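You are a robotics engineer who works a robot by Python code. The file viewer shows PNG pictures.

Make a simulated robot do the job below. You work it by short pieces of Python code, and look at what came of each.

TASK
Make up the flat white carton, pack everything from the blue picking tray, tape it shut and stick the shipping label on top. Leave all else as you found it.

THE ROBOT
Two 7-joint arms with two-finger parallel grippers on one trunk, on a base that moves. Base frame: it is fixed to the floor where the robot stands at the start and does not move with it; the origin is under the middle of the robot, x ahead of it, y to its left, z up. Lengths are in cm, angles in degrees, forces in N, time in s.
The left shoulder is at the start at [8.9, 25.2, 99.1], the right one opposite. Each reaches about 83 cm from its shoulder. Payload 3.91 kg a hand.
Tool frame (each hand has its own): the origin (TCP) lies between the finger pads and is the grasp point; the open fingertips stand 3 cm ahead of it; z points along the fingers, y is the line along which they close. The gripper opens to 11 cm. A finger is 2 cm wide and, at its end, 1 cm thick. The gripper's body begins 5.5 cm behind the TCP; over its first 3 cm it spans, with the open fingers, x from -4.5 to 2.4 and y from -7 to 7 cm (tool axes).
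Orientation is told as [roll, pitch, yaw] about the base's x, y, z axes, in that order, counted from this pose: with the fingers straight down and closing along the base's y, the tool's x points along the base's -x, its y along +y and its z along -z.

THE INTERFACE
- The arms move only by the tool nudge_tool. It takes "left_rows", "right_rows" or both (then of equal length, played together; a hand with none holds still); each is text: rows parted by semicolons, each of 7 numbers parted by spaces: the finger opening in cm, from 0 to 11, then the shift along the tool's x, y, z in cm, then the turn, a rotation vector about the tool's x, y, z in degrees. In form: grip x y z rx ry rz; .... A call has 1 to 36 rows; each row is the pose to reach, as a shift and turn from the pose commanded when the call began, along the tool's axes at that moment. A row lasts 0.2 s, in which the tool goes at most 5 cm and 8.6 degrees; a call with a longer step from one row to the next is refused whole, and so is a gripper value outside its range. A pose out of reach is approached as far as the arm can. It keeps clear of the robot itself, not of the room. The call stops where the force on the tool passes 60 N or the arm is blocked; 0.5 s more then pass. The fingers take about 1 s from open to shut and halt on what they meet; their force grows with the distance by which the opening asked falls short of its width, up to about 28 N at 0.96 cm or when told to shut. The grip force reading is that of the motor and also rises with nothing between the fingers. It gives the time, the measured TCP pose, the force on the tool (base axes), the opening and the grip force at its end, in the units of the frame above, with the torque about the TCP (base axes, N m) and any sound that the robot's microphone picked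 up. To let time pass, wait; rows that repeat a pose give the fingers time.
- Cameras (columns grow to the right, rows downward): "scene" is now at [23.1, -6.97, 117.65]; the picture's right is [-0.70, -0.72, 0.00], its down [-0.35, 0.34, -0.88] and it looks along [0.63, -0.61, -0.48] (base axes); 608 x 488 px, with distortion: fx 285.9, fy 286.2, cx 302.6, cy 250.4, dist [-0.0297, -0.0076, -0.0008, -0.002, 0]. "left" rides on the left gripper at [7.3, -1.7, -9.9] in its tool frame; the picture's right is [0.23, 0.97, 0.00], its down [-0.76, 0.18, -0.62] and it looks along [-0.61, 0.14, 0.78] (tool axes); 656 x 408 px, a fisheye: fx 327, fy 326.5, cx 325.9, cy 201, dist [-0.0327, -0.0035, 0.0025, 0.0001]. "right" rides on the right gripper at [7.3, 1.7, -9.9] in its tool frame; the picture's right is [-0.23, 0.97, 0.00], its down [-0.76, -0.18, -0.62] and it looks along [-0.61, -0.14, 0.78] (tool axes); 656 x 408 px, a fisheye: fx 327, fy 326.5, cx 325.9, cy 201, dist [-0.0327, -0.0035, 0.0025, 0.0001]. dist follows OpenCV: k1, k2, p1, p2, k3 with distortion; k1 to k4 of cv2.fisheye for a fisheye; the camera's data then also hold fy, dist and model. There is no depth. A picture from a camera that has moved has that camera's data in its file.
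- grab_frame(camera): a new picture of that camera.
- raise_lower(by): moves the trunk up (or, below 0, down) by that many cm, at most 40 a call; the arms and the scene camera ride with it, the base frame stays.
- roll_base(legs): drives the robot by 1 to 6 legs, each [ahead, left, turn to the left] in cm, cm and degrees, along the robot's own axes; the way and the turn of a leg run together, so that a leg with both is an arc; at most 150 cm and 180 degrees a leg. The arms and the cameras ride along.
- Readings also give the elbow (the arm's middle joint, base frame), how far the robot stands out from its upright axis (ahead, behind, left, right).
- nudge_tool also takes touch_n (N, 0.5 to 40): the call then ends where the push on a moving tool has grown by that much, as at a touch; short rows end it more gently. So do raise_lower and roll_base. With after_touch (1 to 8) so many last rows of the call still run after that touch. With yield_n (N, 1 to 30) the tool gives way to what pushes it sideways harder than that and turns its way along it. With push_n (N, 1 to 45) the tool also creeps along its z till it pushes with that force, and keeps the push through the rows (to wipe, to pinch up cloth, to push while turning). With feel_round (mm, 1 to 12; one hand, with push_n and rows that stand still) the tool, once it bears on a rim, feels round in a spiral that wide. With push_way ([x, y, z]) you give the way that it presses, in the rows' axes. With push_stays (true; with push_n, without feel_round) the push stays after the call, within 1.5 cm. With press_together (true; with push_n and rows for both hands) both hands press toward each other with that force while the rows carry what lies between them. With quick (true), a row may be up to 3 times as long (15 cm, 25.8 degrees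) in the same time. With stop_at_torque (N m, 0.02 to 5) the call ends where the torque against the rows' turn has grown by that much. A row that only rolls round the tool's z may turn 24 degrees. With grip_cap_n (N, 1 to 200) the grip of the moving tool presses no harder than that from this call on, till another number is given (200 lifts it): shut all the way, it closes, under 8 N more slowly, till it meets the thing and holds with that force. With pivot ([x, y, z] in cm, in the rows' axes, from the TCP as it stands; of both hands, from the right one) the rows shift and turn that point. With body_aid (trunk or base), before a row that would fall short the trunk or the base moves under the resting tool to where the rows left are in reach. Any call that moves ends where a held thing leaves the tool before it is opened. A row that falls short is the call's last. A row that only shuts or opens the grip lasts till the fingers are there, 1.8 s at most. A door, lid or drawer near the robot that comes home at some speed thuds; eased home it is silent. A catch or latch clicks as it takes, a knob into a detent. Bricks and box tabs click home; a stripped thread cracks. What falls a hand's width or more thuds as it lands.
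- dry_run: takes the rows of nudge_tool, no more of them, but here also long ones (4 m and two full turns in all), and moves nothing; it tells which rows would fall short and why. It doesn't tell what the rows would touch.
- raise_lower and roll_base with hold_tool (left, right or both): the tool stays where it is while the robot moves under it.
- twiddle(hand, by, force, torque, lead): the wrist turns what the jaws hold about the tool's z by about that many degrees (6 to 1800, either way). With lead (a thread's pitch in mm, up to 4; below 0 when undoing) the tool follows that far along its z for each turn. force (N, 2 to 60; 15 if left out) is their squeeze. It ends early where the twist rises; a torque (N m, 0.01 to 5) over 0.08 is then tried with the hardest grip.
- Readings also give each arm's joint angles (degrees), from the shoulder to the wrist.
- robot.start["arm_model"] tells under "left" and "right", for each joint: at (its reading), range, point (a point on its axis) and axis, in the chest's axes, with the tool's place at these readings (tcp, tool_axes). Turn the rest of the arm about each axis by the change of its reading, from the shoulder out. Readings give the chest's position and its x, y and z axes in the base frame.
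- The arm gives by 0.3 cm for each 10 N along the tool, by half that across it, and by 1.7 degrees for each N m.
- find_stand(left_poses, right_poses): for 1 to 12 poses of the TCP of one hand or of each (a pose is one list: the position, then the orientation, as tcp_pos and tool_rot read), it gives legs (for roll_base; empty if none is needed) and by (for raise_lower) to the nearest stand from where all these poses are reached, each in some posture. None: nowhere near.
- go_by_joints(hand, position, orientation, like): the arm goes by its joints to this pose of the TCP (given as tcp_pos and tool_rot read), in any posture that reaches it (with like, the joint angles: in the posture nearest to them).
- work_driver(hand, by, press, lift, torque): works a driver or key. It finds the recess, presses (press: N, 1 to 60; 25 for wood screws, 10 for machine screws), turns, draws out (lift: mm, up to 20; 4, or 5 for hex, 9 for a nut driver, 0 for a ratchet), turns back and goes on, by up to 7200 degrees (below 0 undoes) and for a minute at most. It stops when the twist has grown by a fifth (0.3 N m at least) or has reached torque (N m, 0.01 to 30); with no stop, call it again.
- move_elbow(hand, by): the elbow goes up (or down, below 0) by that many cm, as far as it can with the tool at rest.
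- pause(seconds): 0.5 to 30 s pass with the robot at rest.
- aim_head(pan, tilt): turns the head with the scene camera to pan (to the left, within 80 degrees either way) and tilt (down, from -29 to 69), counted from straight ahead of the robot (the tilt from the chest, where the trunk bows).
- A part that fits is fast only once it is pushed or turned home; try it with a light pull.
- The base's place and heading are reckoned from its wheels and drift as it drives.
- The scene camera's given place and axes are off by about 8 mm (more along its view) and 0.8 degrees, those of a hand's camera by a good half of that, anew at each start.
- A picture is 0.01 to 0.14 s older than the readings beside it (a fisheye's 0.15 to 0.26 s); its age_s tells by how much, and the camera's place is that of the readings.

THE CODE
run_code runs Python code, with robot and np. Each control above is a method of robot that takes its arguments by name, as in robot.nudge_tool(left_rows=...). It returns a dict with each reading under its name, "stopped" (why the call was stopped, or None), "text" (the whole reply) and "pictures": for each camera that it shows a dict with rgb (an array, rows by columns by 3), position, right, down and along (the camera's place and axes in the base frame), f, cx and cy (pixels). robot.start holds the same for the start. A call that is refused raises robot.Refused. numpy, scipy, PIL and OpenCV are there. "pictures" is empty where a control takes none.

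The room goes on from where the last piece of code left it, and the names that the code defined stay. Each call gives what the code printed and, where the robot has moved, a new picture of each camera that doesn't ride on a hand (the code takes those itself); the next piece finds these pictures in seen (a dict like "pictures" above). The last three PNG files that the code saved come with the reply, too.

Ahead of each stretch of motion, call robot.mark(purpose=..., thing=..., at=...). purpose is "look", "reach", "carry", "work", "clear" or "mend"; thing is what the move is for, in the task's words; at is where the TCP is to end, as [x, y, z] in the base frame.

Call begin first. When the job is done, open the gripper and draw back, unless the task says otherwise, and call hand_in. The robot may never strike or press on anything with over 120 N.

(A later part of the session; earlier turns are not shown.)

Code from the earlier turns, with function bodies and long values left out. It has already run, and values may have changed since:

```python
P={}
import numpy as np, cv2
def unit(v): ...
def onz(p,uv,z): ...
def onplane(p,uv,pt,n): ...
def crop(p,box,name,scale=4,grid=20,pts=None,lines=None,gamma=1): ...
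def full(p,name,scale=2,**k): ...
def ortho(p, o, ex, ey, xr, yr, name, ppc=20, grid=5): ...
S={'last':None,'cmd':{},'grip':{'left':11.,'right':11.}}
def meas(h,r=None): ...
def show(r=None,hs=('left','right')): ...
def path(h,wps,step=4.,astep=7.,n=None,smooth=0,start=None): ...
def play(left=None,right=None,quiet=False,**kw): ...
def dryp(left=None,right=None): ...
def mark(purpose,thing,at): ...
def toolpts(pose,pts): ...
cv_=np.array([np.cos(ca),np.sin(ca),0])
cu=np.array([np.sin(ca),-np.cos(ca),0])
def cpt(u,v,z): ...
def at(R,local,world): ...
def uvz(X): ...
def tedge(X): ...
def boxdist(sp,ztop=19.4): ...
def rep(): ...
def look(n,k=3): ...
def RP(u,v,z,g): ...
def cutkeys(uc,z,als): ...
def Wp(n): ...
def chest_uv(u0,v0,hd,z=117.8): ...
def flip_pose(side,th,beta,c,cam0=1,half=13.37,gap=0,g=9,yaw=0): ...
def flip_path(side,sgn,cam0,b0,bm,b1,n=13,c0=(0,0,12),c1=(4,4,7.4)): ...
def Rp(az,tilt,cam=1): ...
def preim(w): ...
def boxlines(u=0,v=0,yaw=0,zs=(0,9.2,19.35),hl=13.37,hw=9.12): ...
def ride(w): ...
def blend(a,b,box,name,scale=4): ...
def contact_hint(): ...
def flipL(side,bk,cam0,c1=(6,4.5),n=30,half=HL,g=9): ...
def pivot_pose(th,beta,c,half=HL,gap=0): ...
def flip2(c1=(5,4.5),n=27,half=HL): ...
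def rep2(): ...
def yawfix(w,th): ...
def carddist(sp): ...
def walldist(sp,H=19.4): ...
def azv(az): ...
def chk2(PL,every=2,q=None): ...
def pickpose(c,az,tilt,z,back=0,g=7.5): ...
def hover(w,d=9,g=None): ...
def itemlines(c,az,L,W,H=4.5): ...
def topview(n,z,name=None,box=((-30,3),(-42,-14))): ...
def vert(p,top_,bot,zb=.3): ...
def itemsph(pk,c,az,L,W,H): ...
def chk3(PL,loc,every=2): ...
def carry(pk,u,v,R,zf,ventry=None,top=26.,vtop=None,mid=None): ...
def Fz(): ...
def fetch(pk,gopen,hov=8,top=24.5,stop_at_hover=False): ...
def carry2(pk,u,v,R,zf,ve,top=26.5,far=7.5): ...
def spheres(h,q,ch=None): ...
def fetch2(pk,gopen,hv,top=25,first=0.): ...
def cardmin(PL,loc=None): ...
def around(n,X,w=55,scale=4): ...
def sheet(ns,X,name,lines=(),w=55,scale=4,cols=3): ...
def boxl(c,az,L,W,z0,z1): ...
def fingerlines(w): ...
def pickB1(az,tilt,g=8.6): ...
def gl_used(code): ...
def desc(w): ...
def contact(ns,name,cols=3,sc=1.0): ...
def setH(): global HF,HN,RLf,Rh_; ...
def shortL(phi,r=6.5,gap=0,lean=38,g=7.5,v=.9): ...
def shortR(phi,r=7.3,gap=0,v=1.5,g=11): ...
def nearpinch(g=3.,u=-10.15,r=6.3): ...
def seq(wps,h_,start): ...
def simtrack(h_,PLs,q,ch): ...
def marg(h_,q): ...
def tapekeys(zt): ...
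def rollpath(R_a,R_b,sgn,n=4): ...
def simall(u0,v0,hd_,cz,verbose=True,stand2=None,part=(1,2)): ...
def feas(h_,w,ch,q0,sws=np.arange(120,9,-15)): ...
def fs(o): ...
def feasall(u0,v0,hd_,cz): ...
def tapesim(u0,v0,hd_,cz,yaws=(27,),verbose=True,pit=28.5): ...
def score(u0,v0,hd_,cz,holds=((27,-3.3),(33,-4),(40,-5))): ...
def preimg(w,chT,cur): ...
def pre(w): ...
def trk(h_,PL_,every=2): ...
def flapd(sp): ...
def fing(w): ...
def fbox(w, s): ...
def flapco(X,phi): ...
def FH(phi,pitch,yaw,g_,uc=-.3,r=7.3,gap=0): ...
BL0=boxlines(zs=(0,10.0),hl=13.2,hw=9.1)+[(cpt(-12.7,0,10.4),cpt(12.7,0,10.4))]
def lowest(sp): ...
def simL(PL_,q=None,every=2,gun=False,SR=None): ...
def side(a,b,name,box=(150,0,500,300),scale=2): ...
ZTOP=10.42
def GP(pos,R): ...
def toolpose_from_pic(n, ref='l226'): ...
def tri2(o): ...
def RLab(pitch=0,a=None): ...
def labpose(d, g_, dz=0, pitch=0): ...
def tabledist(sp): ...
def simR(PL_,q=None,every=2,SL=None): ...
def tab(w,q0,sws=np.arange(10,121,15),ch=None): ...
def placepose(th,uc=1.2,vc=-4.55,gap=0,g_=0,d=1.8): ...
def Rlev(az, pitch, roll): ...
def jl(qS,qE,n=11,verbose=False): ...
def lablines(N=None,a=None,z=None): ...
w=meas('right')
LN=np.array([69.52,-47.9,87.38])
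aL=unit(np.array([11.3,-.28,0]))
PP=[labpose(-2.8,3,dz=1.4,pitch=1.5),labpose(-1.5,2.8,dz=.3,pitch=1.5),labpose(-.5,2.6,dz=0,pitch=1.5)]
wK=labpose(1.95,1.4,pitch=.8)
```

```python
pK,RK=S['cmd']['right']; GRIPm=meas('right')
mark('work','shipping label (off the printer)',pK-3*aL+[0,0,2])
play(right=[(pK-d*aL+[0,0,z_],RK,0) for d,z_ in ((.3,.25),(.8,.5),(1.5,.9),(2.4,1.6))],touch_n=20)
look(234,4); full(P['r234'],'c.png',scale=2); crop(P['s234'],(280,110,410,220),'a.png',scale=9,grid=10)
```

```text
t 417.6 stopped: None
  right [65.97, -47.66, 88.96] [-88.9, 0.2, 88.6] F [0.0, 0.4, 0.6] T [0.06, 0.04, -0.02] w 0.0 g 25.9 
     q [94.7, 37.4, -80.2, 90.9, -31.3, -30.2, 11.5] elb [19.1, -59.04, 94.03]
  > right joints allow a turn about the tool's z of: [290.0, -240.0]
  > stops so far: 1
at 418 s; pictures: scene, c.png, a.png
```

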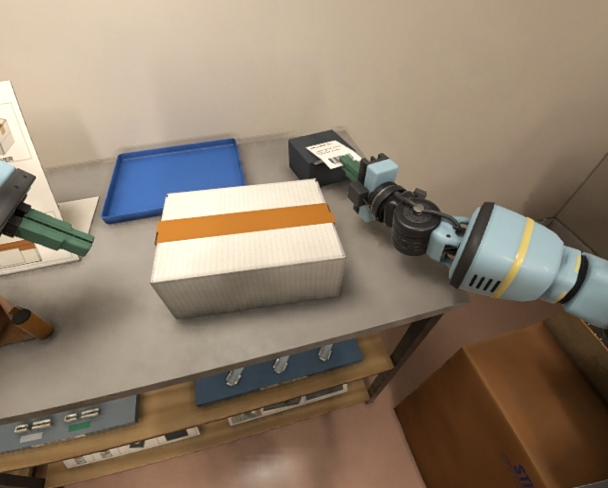

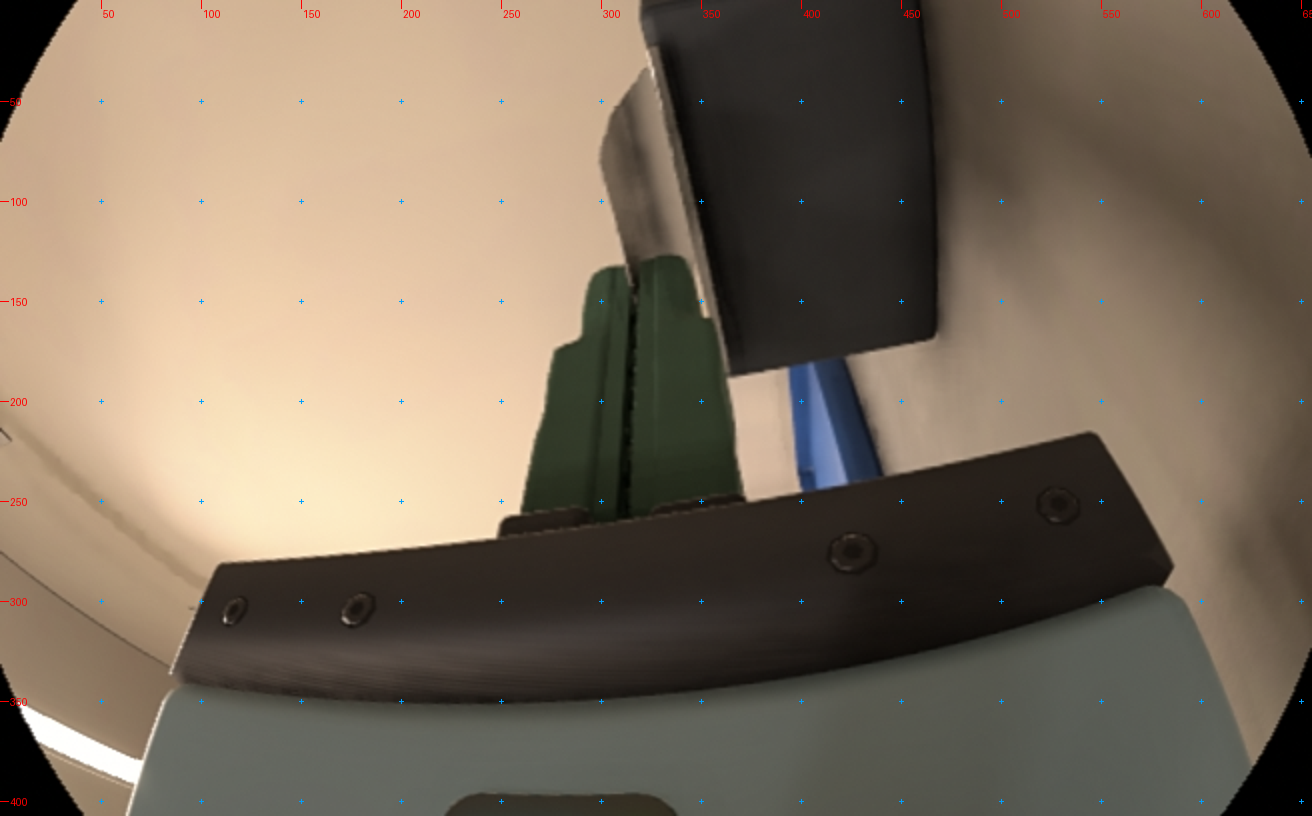

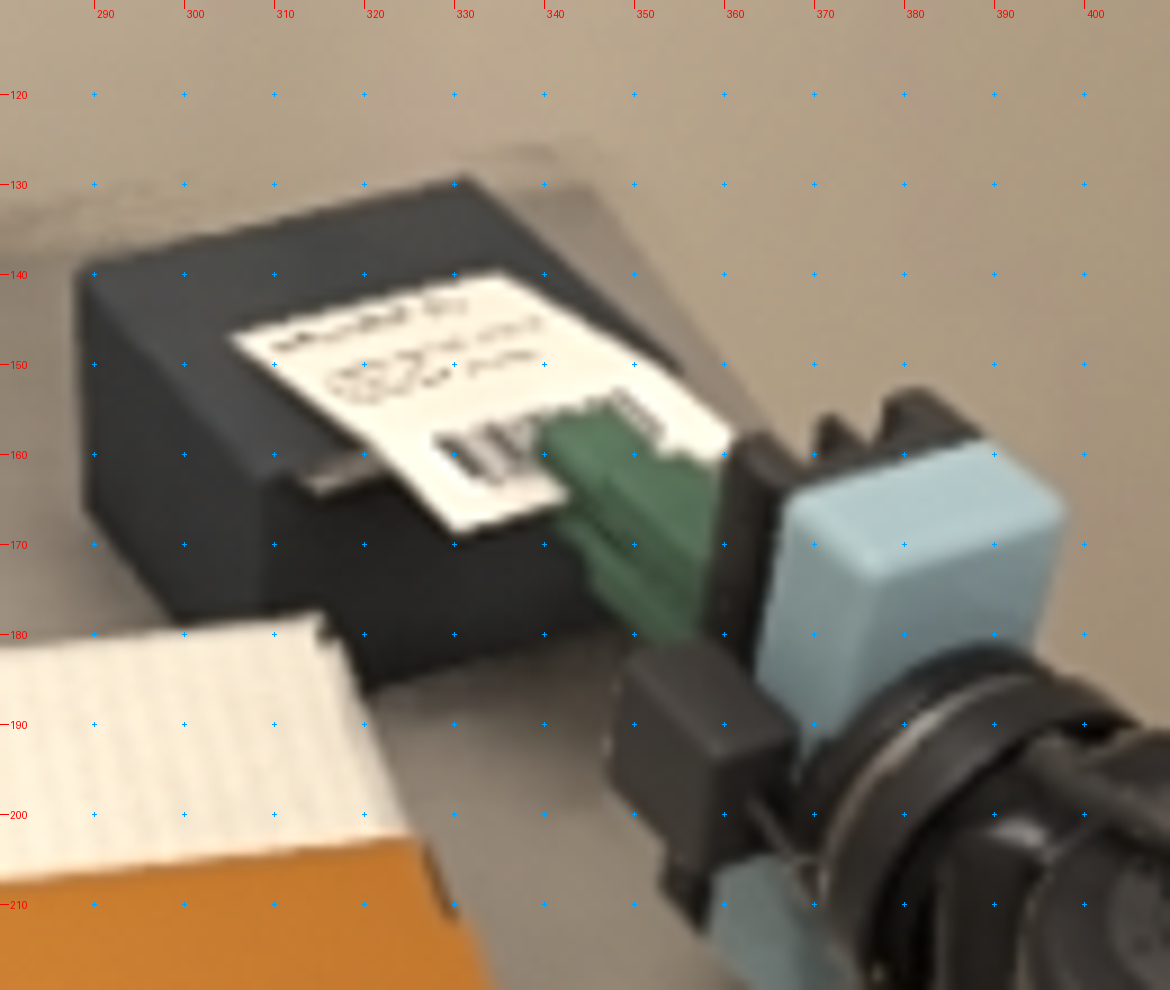

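```python
def tippose(u,v,z,az=180,pitch=0,g_=0):
    R=Rlev(az,pitch,90); return (cpt(u,v,z)-3*R[:,2],R,g_)
pK,RK=S['cmd']['right']
wl=[(pK-1.5*aL+[0,0,5.5],RK,0),tippose(18,10,19.5,125),tippose(11,2,20.5,155),tippose(5.5,-4.5,19.5,180)]
PLb_=path('right',wl,step=3.6,astep=7,smooth=1)
SL=spheres('left',np.array(S['last']['left_joint angles'],float))
q_=simR(PLb_+[tippose(5,-4.5,13,180,8)],every=2,SL=SL); dryp(right=PLb_+[tippose(5,-4.5,13,180,8)])
```

```text
0 [21.3 13.  12.1] [99, 40, -82, 96, -25, -32, 9] 0.0 elb [ 47. -28.  16.] table 5.2 body box 5.5 body L 42.2 body/cam
2 [20.7 10.3 16.8] [104, 46, -83, 103, -19, -25, 7] 0.0 elb [ 50. -29.  19.] table 9.7 body box 6.3 body L 41.5 body/cam
4 [19.1  7.  19.4] [106, 50, -82, 106, -18, -10, 8] 0.0 elb [ 52. -31.  21.] table 12.3 body box 7.2 body L 40.2 fing/cam
6 [16.6  4.  20. ] [105, 51, -79, 106, -19, 4, 8] 0.0 elb [ 52. -31.  20.] table 12.9 body box 6.7 body L 36.6 fing/cam
8 [13.9  1.  20.4] [104, 49, -77, 104, -19, 18, 7] 0.0 elb [ 51. -31.  20.] table 13.3 body box 5.9 body L 33.2 fing/cam
10 [11.2 -1.8 20. ] [103, 46, -76, 102, -18, 31, 6] 0.0 elb [ 50. -29.  19.] table 12.9 body box 4.4 body L 30.4 fing/cam
12 [ 8.5 -4.5 19.5] [103, 41, -76, 98, -17, 43, 5] 0.0 elb [ 48. -27.  19.] table 12.4 body box 2.7 body L 27.9 fing/cam
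13 [ 8.  -4.5 13.4] [104, 41, -82, 96, -23, 42, 5] 0.0 elb [ 48. -27.  18.] table 7.4 body box 0.3 body L 29.9 fing/cam
14 of 14 rows: every row is in reach
at 418 s; pictures: scene
```

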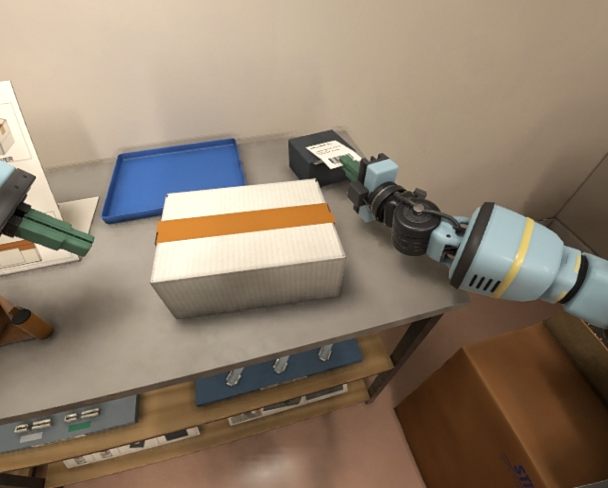

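```python
mark('carry','shipping label',tippose(5,-4.5,13,180,8)[0])
play(right=PLb_)
look(235,6); full(P['r235'],'c.png',scale=2,lines=BL0); crop(P['s235'],(150,90,400,300),'a.png',scale=5,grid=10)
print(desc(meas('right')))
```

```text
t 420.6 stopped: None
  right [52.18, -30.08, 99.5] [-89.8, -0.2, 162.4] F [0.5, 0.0, 0.8] T [0.02, 0.03, 0.0] w 0.0 g 25.7 
     q [103.8, 41.4, -77.3, 98.0, -16.1, 42.3, 3.8] elb [18.62, -61.15, 98.89]
  > right joints allow a turn about the tool's z of: [220.0, -210.0]
  > stops so far: 1
tcp [ 8.4 -4.6 19.5]  x [-0.  1. -0.] y [ 0. -0. -1.] z [-1. -0. -0.] g
at 421 s; pictures: scene, c.png, a.png
```

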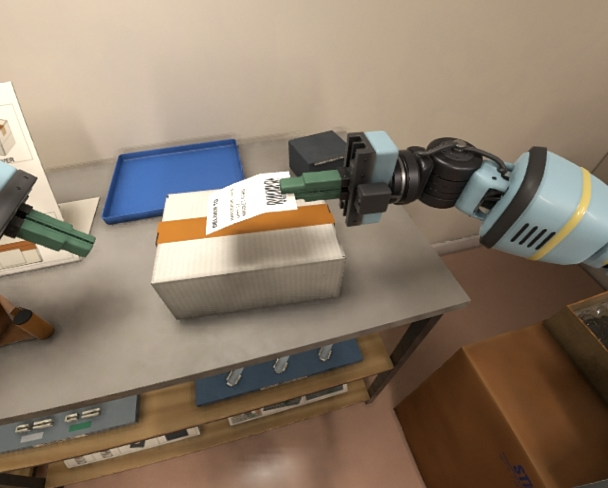

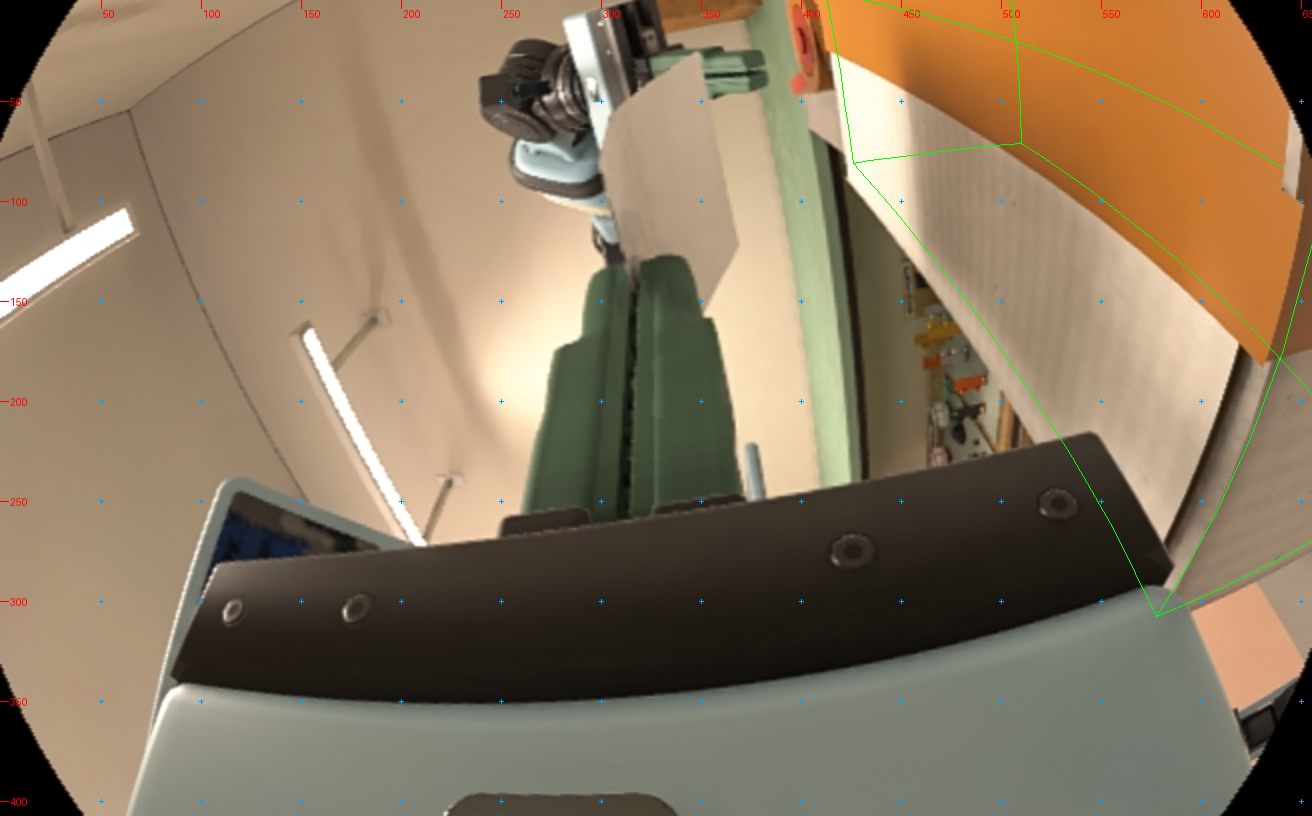

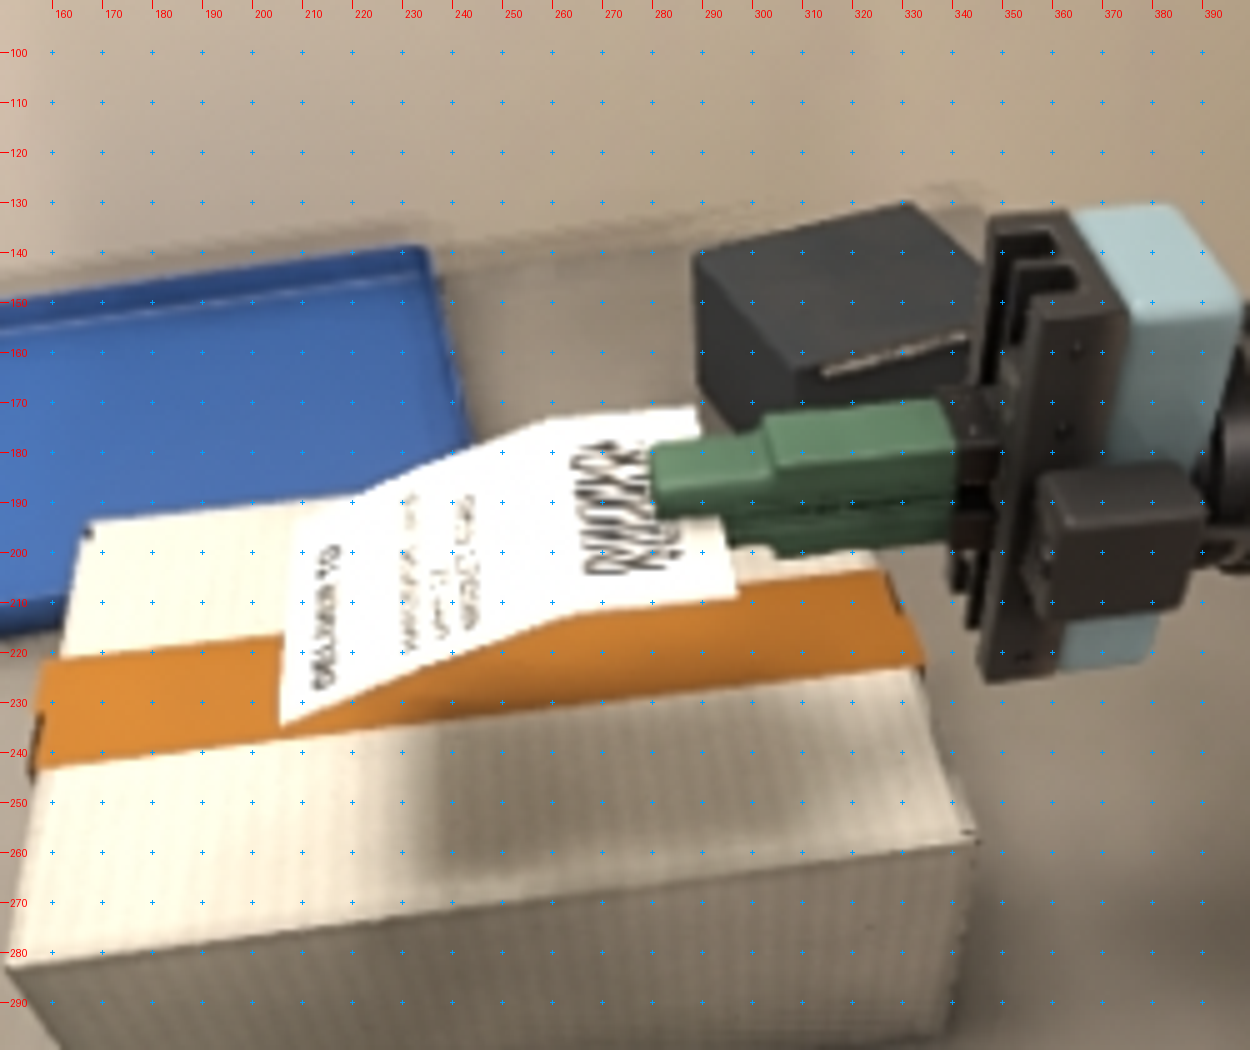

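```python
for nm,o in (('far,near side',{'s235':(205.5,234.7),'r235':(369,122)}),('far,far side',{'s235':(208.2,192.3),'r235':(349,26.5)}),('hinge1 far side',{'s235':(258.5,173),'r235':(301.5,62)}),('held far side',{'s235':(288.5,170.6),'r235':(300,88)})):
    X,e=tri2(o); print(nm,uvz(X).round(2),e)
for uv in ((288.5,170.6),(297.3,209),(258.5,173),(263,212.5)): print(uv,uvz(onz(P['s235'],uv,meas('right')[0][2])).round(2))
print('tip',uvz(toolpts(meas('right'),[[0,0,3]])[0]))
gm=GRIPm; print('label in hand at grip',[(gm[1].T@(c-gm[0])).round(2) for c in (np.array([69.66,-44.1,87.35]),np.array([69.36,-51.7,87.33]),np.array([80.95,-44.29,87.5]),np.array([80.7,-52.05,87.44]))])
ortho(P['l235'],cpt(0,0,10.42),cu,-cv_,(-16,0),(-12,12),'b.png',ppc=40,grid=2)
ortho(P['r235'],cpt(0,0,10.42),cu,-cv_,(-16,16),(-12,12),'c.png',ppc=36,grid=2)
```

```text
far,near side [-4.07 -8.22 16.89] [0.04, 0.04]
far,far side [-3.95 -0.72 17.04] [0.21, 0.21]
hinge1 far side [ 3.05 -0.97 19.65] [0.05, 0.05]
held far side [ 7.   -0.96 19.5 ] [0.12, 0.12]
(288.5, 170.6) [ 7.01 -0.83 19.55]
(297.3, 209) [ 6.95 -8.57 19.55]
(258.5, 173) [ 3.05 -0.72 19.55]
(263, 212.5) [ 3.01 -8.52 19.55]
tip [ 5.39 -4.64 19.54]
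label in hand at grip [array([-3.74,  0.08,  1.32]), array([3.86, 0.13, 1.21]), array([-3.83, -0.21, 12.61]), array([ 3.93, -0.12, 12.55])]
at 421 s; pictures: b.png, c.png
```

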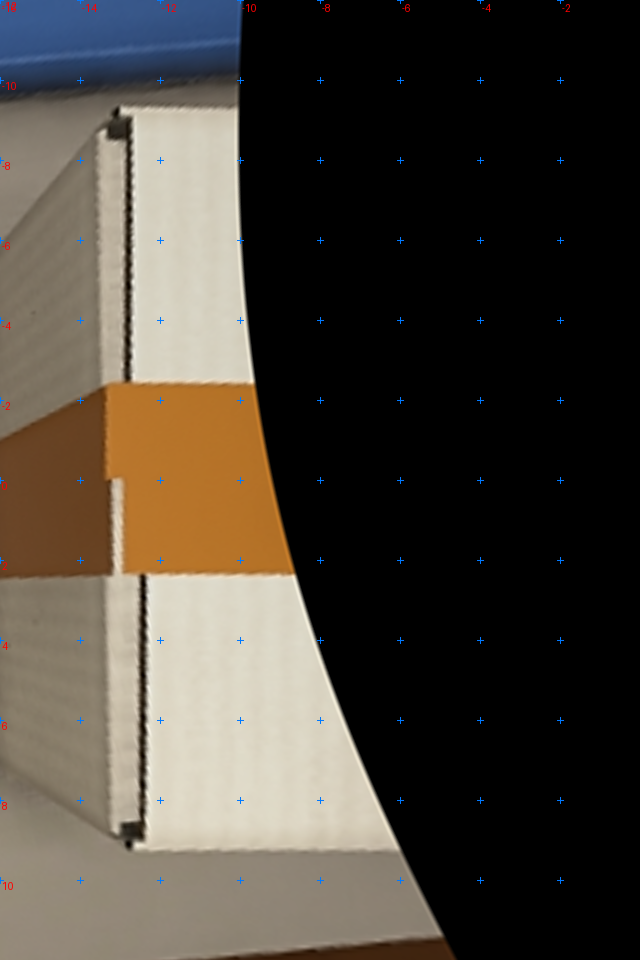

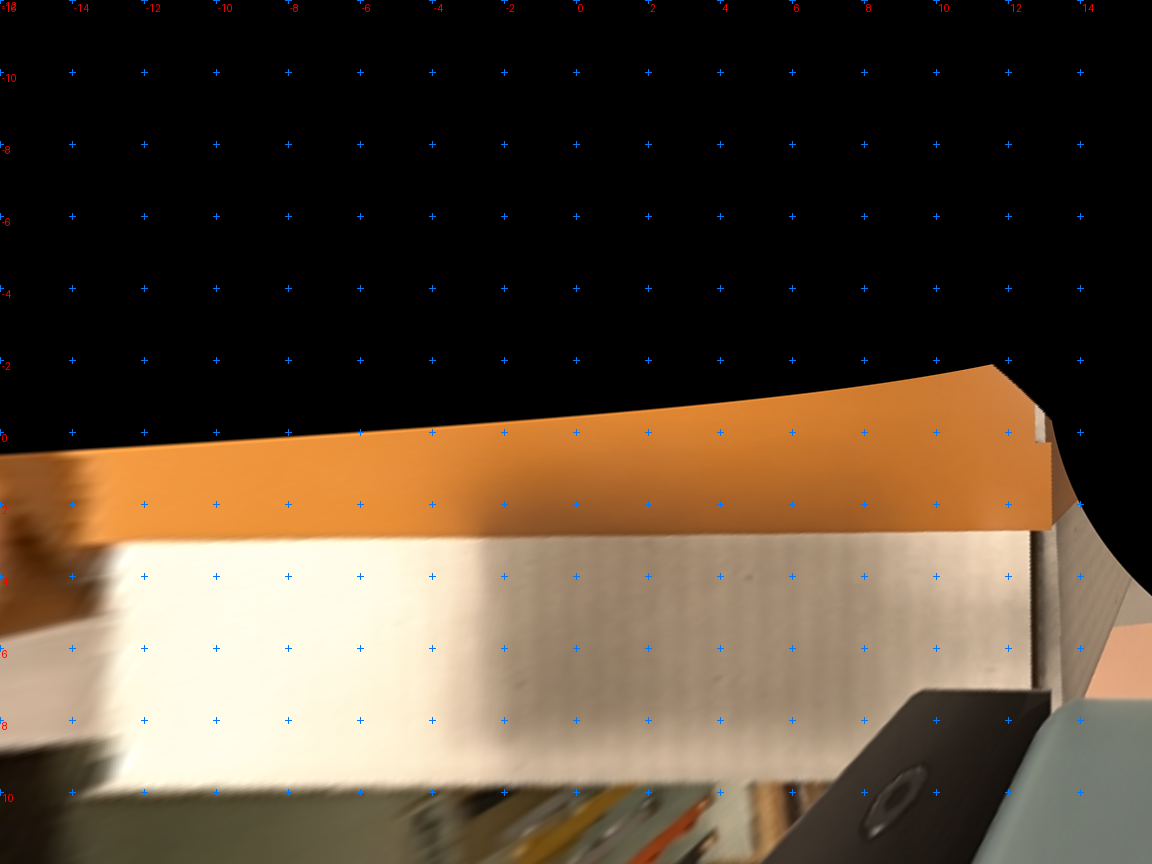

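```python
RW=Rp(0,42)
def dab(u,dz,v=-4.55,g_=0.3): return (at(RW,[-1,0,3],cpt(u,v,ZTOP+dz)),RW,g_)
PRd=[tippose(5.2,-4.45,18,180,2),tippose(4.95,-4.45,16.3,180,4.5),tippose(4.85,-4.45,14.9,180,6.5),tippose(4.9,-4.45,13.9,180,8),tippose(5.05,-4.45,13.2,180,8),tippose(5.2,-4.45,12.65,180,8)]
PLd=path('left',[dab(-14,3.6),dab(-7.5,3.0)],n=len(PRd),smooth=1)
print(boxdist(spheres('left',np.array(S['last']['left_joint angles'],float)),10.5)); simL(PLd+[dab(-2.5,0)],every=3,SR=spheres('right',q_))
mark('carry','shipping label',PRd[-1][0])
play(left=PLd,right=PRd)
look(236,6); full(P['l236'],'b.png',scale=2); crop(P['s236'],(150,130,400,320),'a.png',scale=5,grid=10); full(P['r236'],'c.png',scale=2)
```

```text
(np.float64(15.1), 'body')
0 [-19.8  -4.5  16. ] [117, 71, -78, 112, 120, -66, 134] 0.0 elb [-53. -27.  26.] low 13.3 fing box 5.4 fing card 13 R 30.1 fing/body gun 12.8 body/roller
3 [-13.2  -4.5  16.7] [119, 62, -79, 114, 115, -62, 145] 0.0 elb [-50. -23.  26.] low 14.0 fing box 3.6 fing card 17 R 23.5 fing/body gun 16.8 body/roller
6 [-3.8 -4.5 13.3] [118, 48, -84, 112, 105, -54, 156] 0.0 elb [-44. -17.  25.] low 10.6 fing box 0.2 fing card 20 R 14.6 fing/body gun 13.3 elbow/roll
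!! off left [ 0.48  0.12 -0.13] 0.3155377528503064
t 422.3 stopped: None
  left [57.93, -13.64, 96.14] [0.3, 41.9, 72.8] F [1.2, 0.8, 0.2] T [-0.01, -0.03, 0.0] w 0.21 g 0.0 
     q [119.0, 55.6, -80.2, 112.8, 110.9, -60.0, 150.4] elb [54.15, 27.96, 106.13]
  right [52.44, -29.78, 92.89] [-81.8, -0.4, 162.5] F [-0.2, -0.3, -0.1] T [-0.01, -0.04, 0.04] w 0.0 g 26.3 
     q [103.2, 40.4, -83.0, 95.7, -22.6, 42.2, 3.8] elb [18.85, -60.77, 98.37]
  > left joints allow a turn about the tool's z of: [320.0, -20.0]
  > right joints allow a turn about the tool's z of: [220.0, -200.0]
  > stops so far: 1
at 422 s; pictures: scene, b.png, a.png, c.png
```

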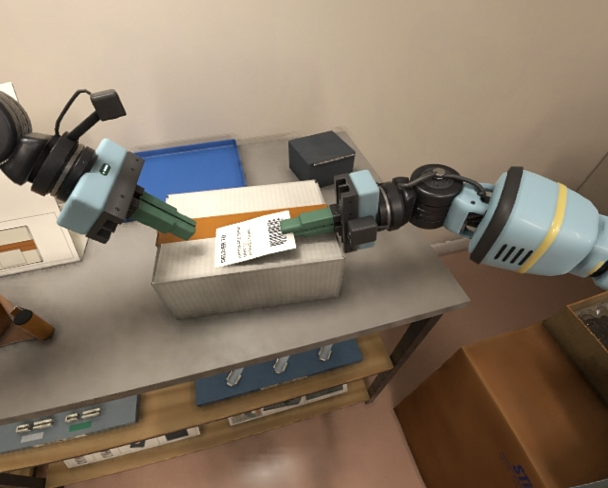

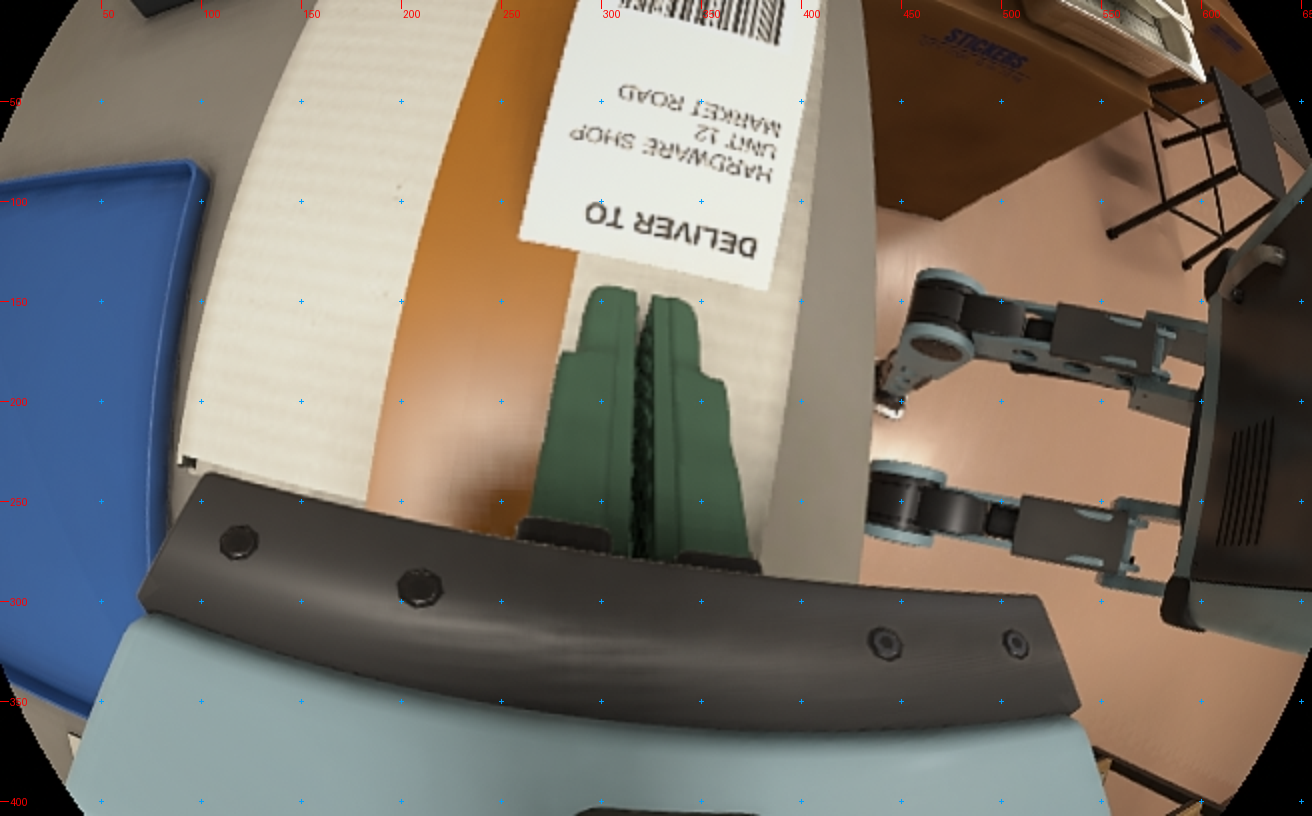

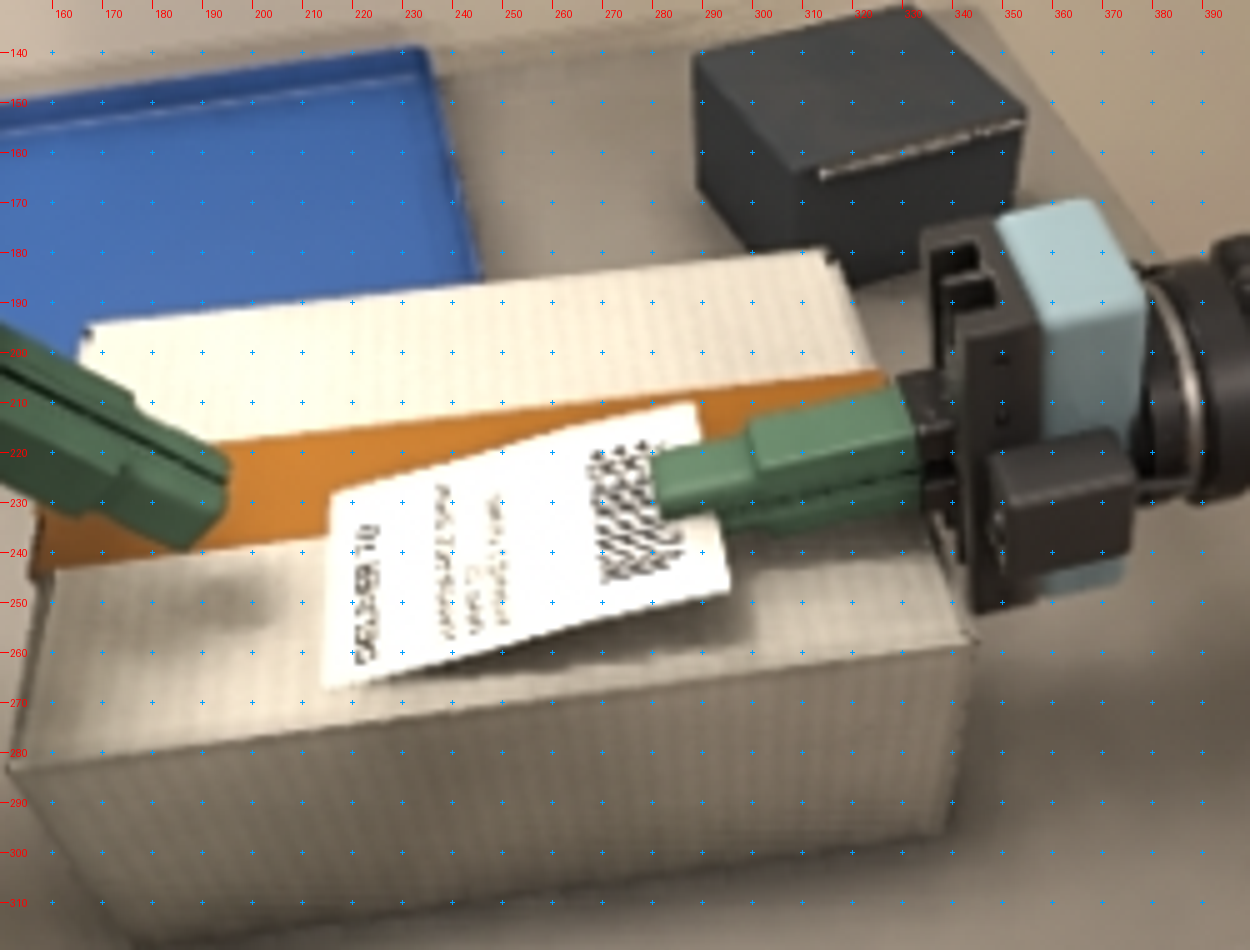

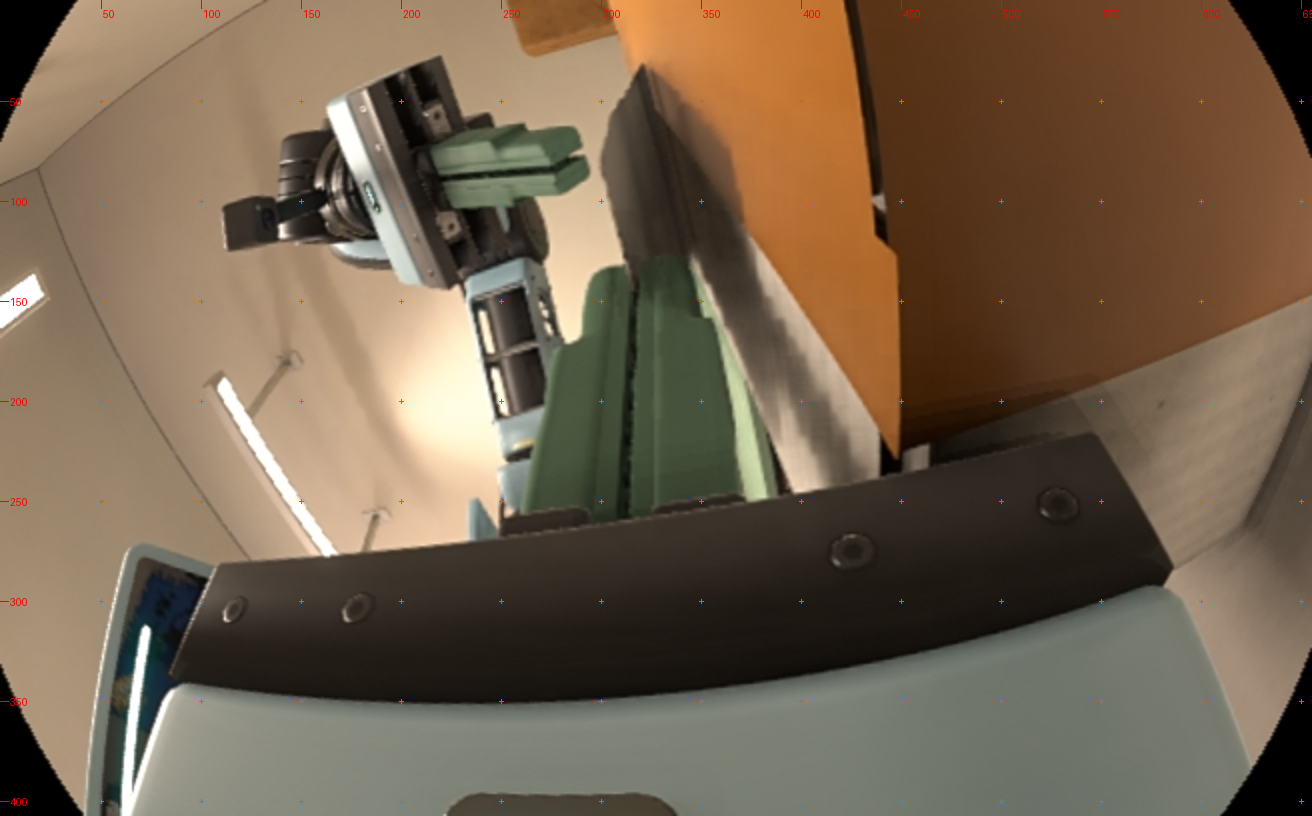

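```python
import inspect
look(237)
print(S.keys())
for h in ('left','right'):
    print(h, 'cmd', desc(S['cmd'][h]))
    m=meas(h); print(h,'meas',desc(m))
from PIL import Image
for c in 'lrs':
    p=P[c+'237']; print(c, type(p), p.keys() if hasattr(p,'keys') else '')
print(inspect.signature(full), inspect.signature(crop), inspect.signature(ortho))
for c,n in zip('lrs',('l','r','s')):
    im=Image.fromarray(np.clip(P[c+'237']['rgb'],0,255).astype(np.uint8)); im=im.resize((im.width*2,im.height*2),Image.LANCZOS); im.save(f'/tmp/v_{c}.png')
print(dryp(left=path('left',[dab(-3.5,1.8),dab(-2.5,0.5),dab(-2.5,-0.35),dab(-2.5,1.0),dab(1.3,1.5),dab(1.3,-0.35),dab(1.3,1),dab(5.1,1),dab(5.1,-0.35)])))
```

```text
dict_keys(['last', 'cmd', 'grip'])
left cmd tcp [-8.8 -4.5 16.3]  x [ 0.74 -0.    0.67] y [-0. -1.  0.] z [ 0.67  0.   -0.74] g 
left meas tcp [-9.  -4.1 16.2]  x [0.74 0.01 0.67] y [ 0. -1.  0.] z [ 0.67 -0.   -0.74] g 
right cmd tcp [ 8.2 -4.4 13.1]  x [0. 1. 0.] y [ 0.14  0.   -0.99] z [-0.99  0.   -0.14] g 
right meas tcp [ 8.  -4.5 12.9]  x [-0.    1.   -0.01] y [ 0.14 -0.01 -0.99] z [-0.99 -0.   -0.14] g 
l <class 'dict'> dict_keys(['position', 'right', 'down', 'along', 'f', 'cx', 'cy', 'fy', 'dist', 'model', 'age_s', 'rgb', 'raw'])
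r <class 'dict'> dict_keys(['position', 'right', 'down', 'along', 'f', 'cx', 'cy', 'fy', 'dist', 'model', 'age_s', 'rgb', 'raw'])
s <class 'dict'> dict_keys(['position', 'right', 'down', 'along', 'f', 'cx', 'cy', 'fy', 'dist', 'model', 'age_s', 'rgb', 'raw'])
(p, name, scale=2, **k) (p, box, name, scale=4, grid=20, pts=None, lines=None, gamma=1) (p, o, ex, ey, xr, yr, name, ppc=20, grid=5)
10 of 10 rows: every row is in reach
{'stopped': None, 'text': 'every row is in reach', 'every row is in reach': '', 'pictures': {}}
at 422 s; pictures: scene, v_l.png, v_r.png, v_s.png
```

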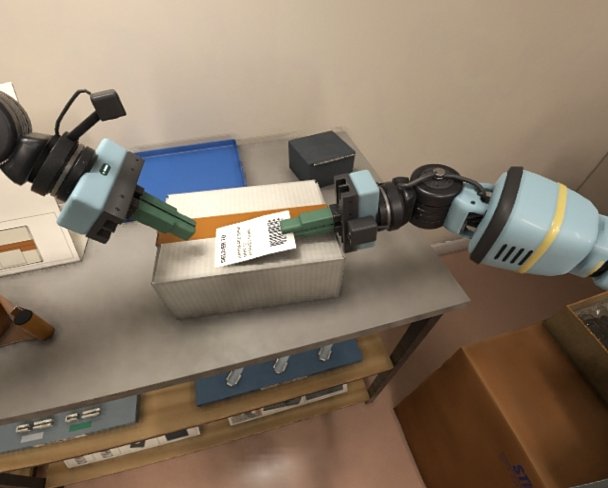

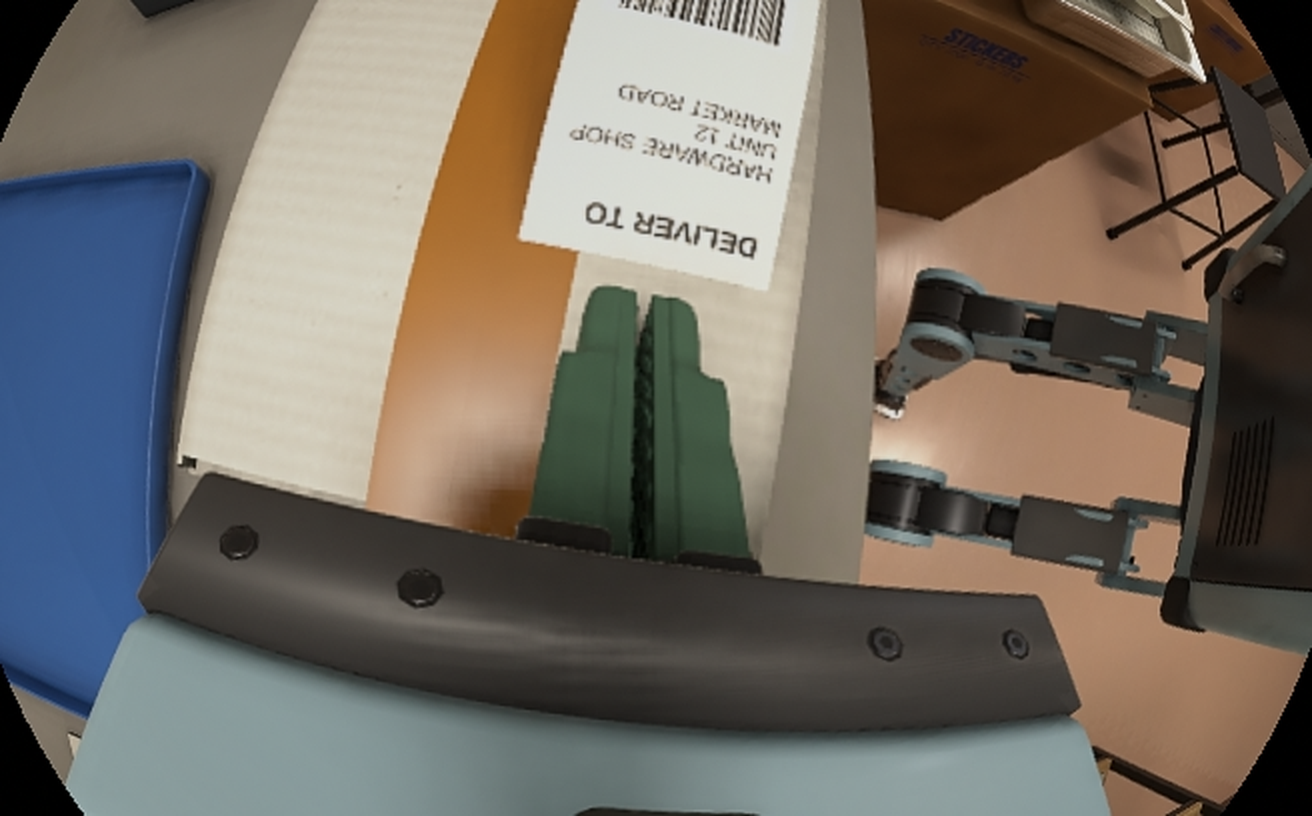

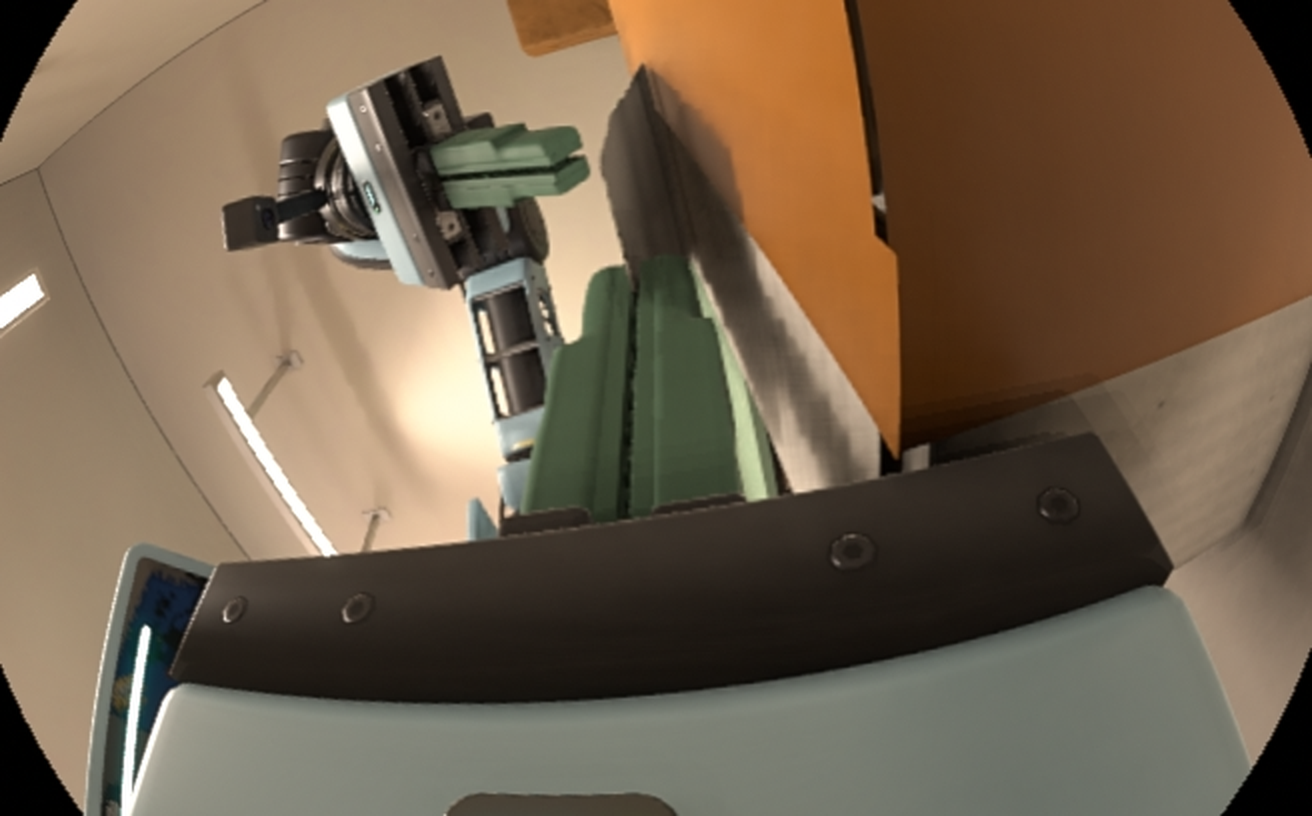

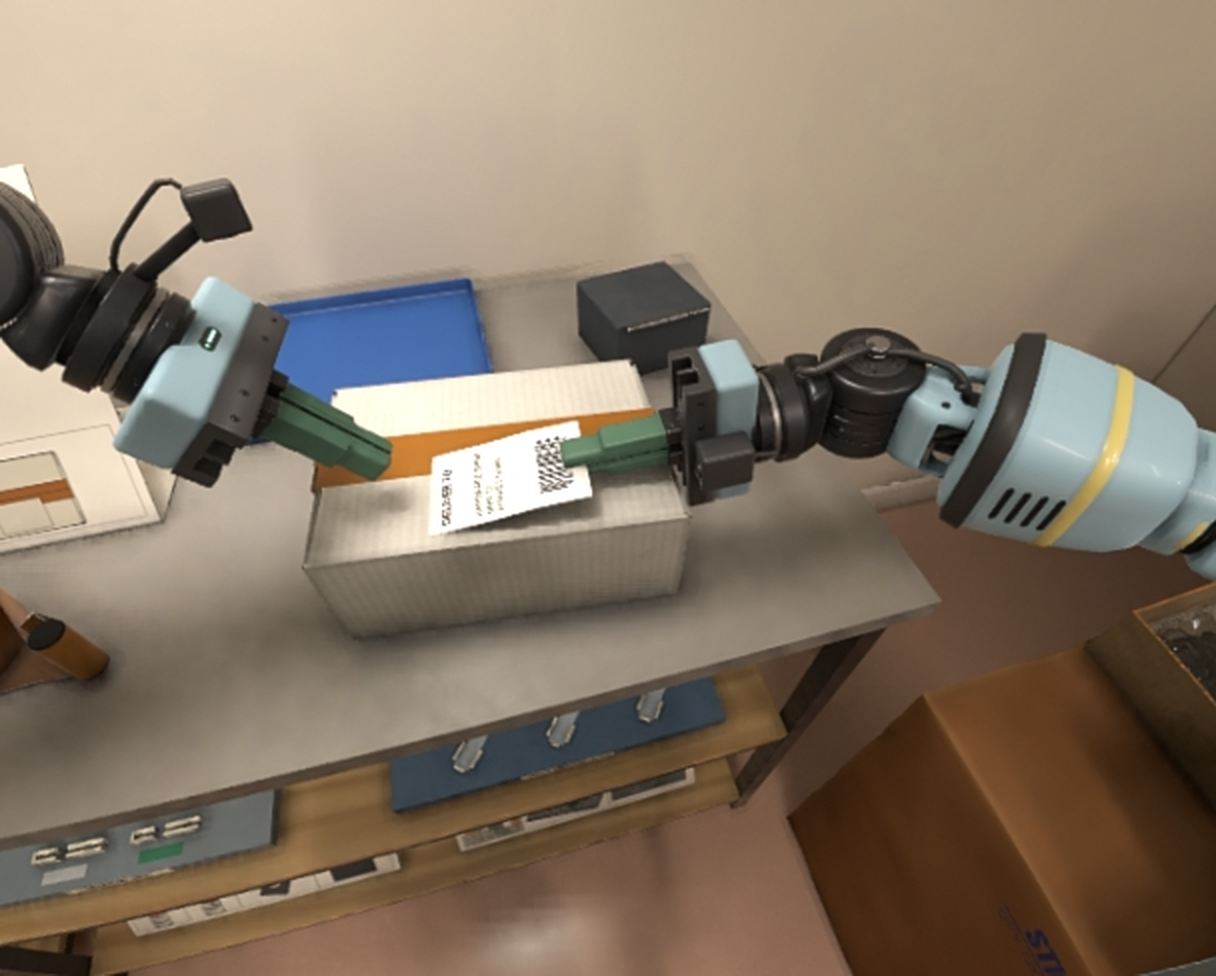

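```python
w=[dab(-4.3,2.0,v=-4.85),dab(-2.8,0.9,v=-4.85),dab(-2.7,0.3,v=-4.85),dab(-2.7,-0.05,v=-4.85),dab(-2.7,-0.3,v=-4.85)]
mark("work","shipping label",w[-1][0])
r=play(left=path('left',w)+[w[-1]]*2)
show()
print(desc(meas('left')),desc(meas('right')))
look(238)
full(P['l238'],'/tmp/a.png'); full(P['r238'],'/tmp/b.png'); crop(P['s238'],(140,160,380,330),'/tmp/c.png',scale=5,grid=1000)
```

```text
!! off left [0.49 0.08 0.33] 0.5385162450212444
t 423.7 stopped: None
  left [56.21, -18.17, 93.3] [0.0, 42.5, 72.6] F [-0.8, 2.2, 10.3] T [-0.08, 0.09, -0.01] w 0.21 g 0.0 
     q [116.4, 49.0, -82.2, 112.5, 104.1, -55.1, 156.0] elb [55.89, 24.81, 105.0]
  > left_mean force: [-0.3, 1.69, 10.55]
  > right_mean force: [0.91, 0.44, 0.08]
  > left joints allow a turn about the tool's z of: [330.0, -20.0]
  > stops so far: 1
t 423.7 stopped: None
  left [56.21, -18.17, 93.3] [0.0, 42.5, 72.6] F [-0.8, 2.2, 10.3] T [-0.08, 0.09, -0.01] w 0.21 g 0.0 
     q [116.4, 49.0, -82.2, 112.5, 104.1, -55.1, 156.0] elb [55.89, 24.81, 105.0]
  right [52.35, -29.65, 92.87] [-81.7, -0.3, 162.5] F [1.2, 0.9, -1.0] T [-0.02, -0.04, 0.0] w 0.0 g 25.9 
     q [103.3, 40.3, -83.1, 95.8, -22.7, 42.1, 3.8] elb [18.9, -60.54, 98.54]
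  > left_mean force: [-0.3, 1.69, 10.55]
  > right_mean force: [0.91, 0.44, 0.08]
  > left joints allow a turn about the tool's z of: [330.0, -20.0]
  > stops so far: 1
tcp [-4.2 -4.4 13.3]  x [0.74 0.   0.68] y [ 0. -1.  0.] z [ 0.68  0.   -0.74] g  tcp [ 7.9 -4.6 12.9]  x [-0.    1.   -0.01] y [ 0.14 -0.   -0.99] z [-0.99 -0.   -0.14] g
at 424 s; pictures: scene, a.png, b.png, c.png
```

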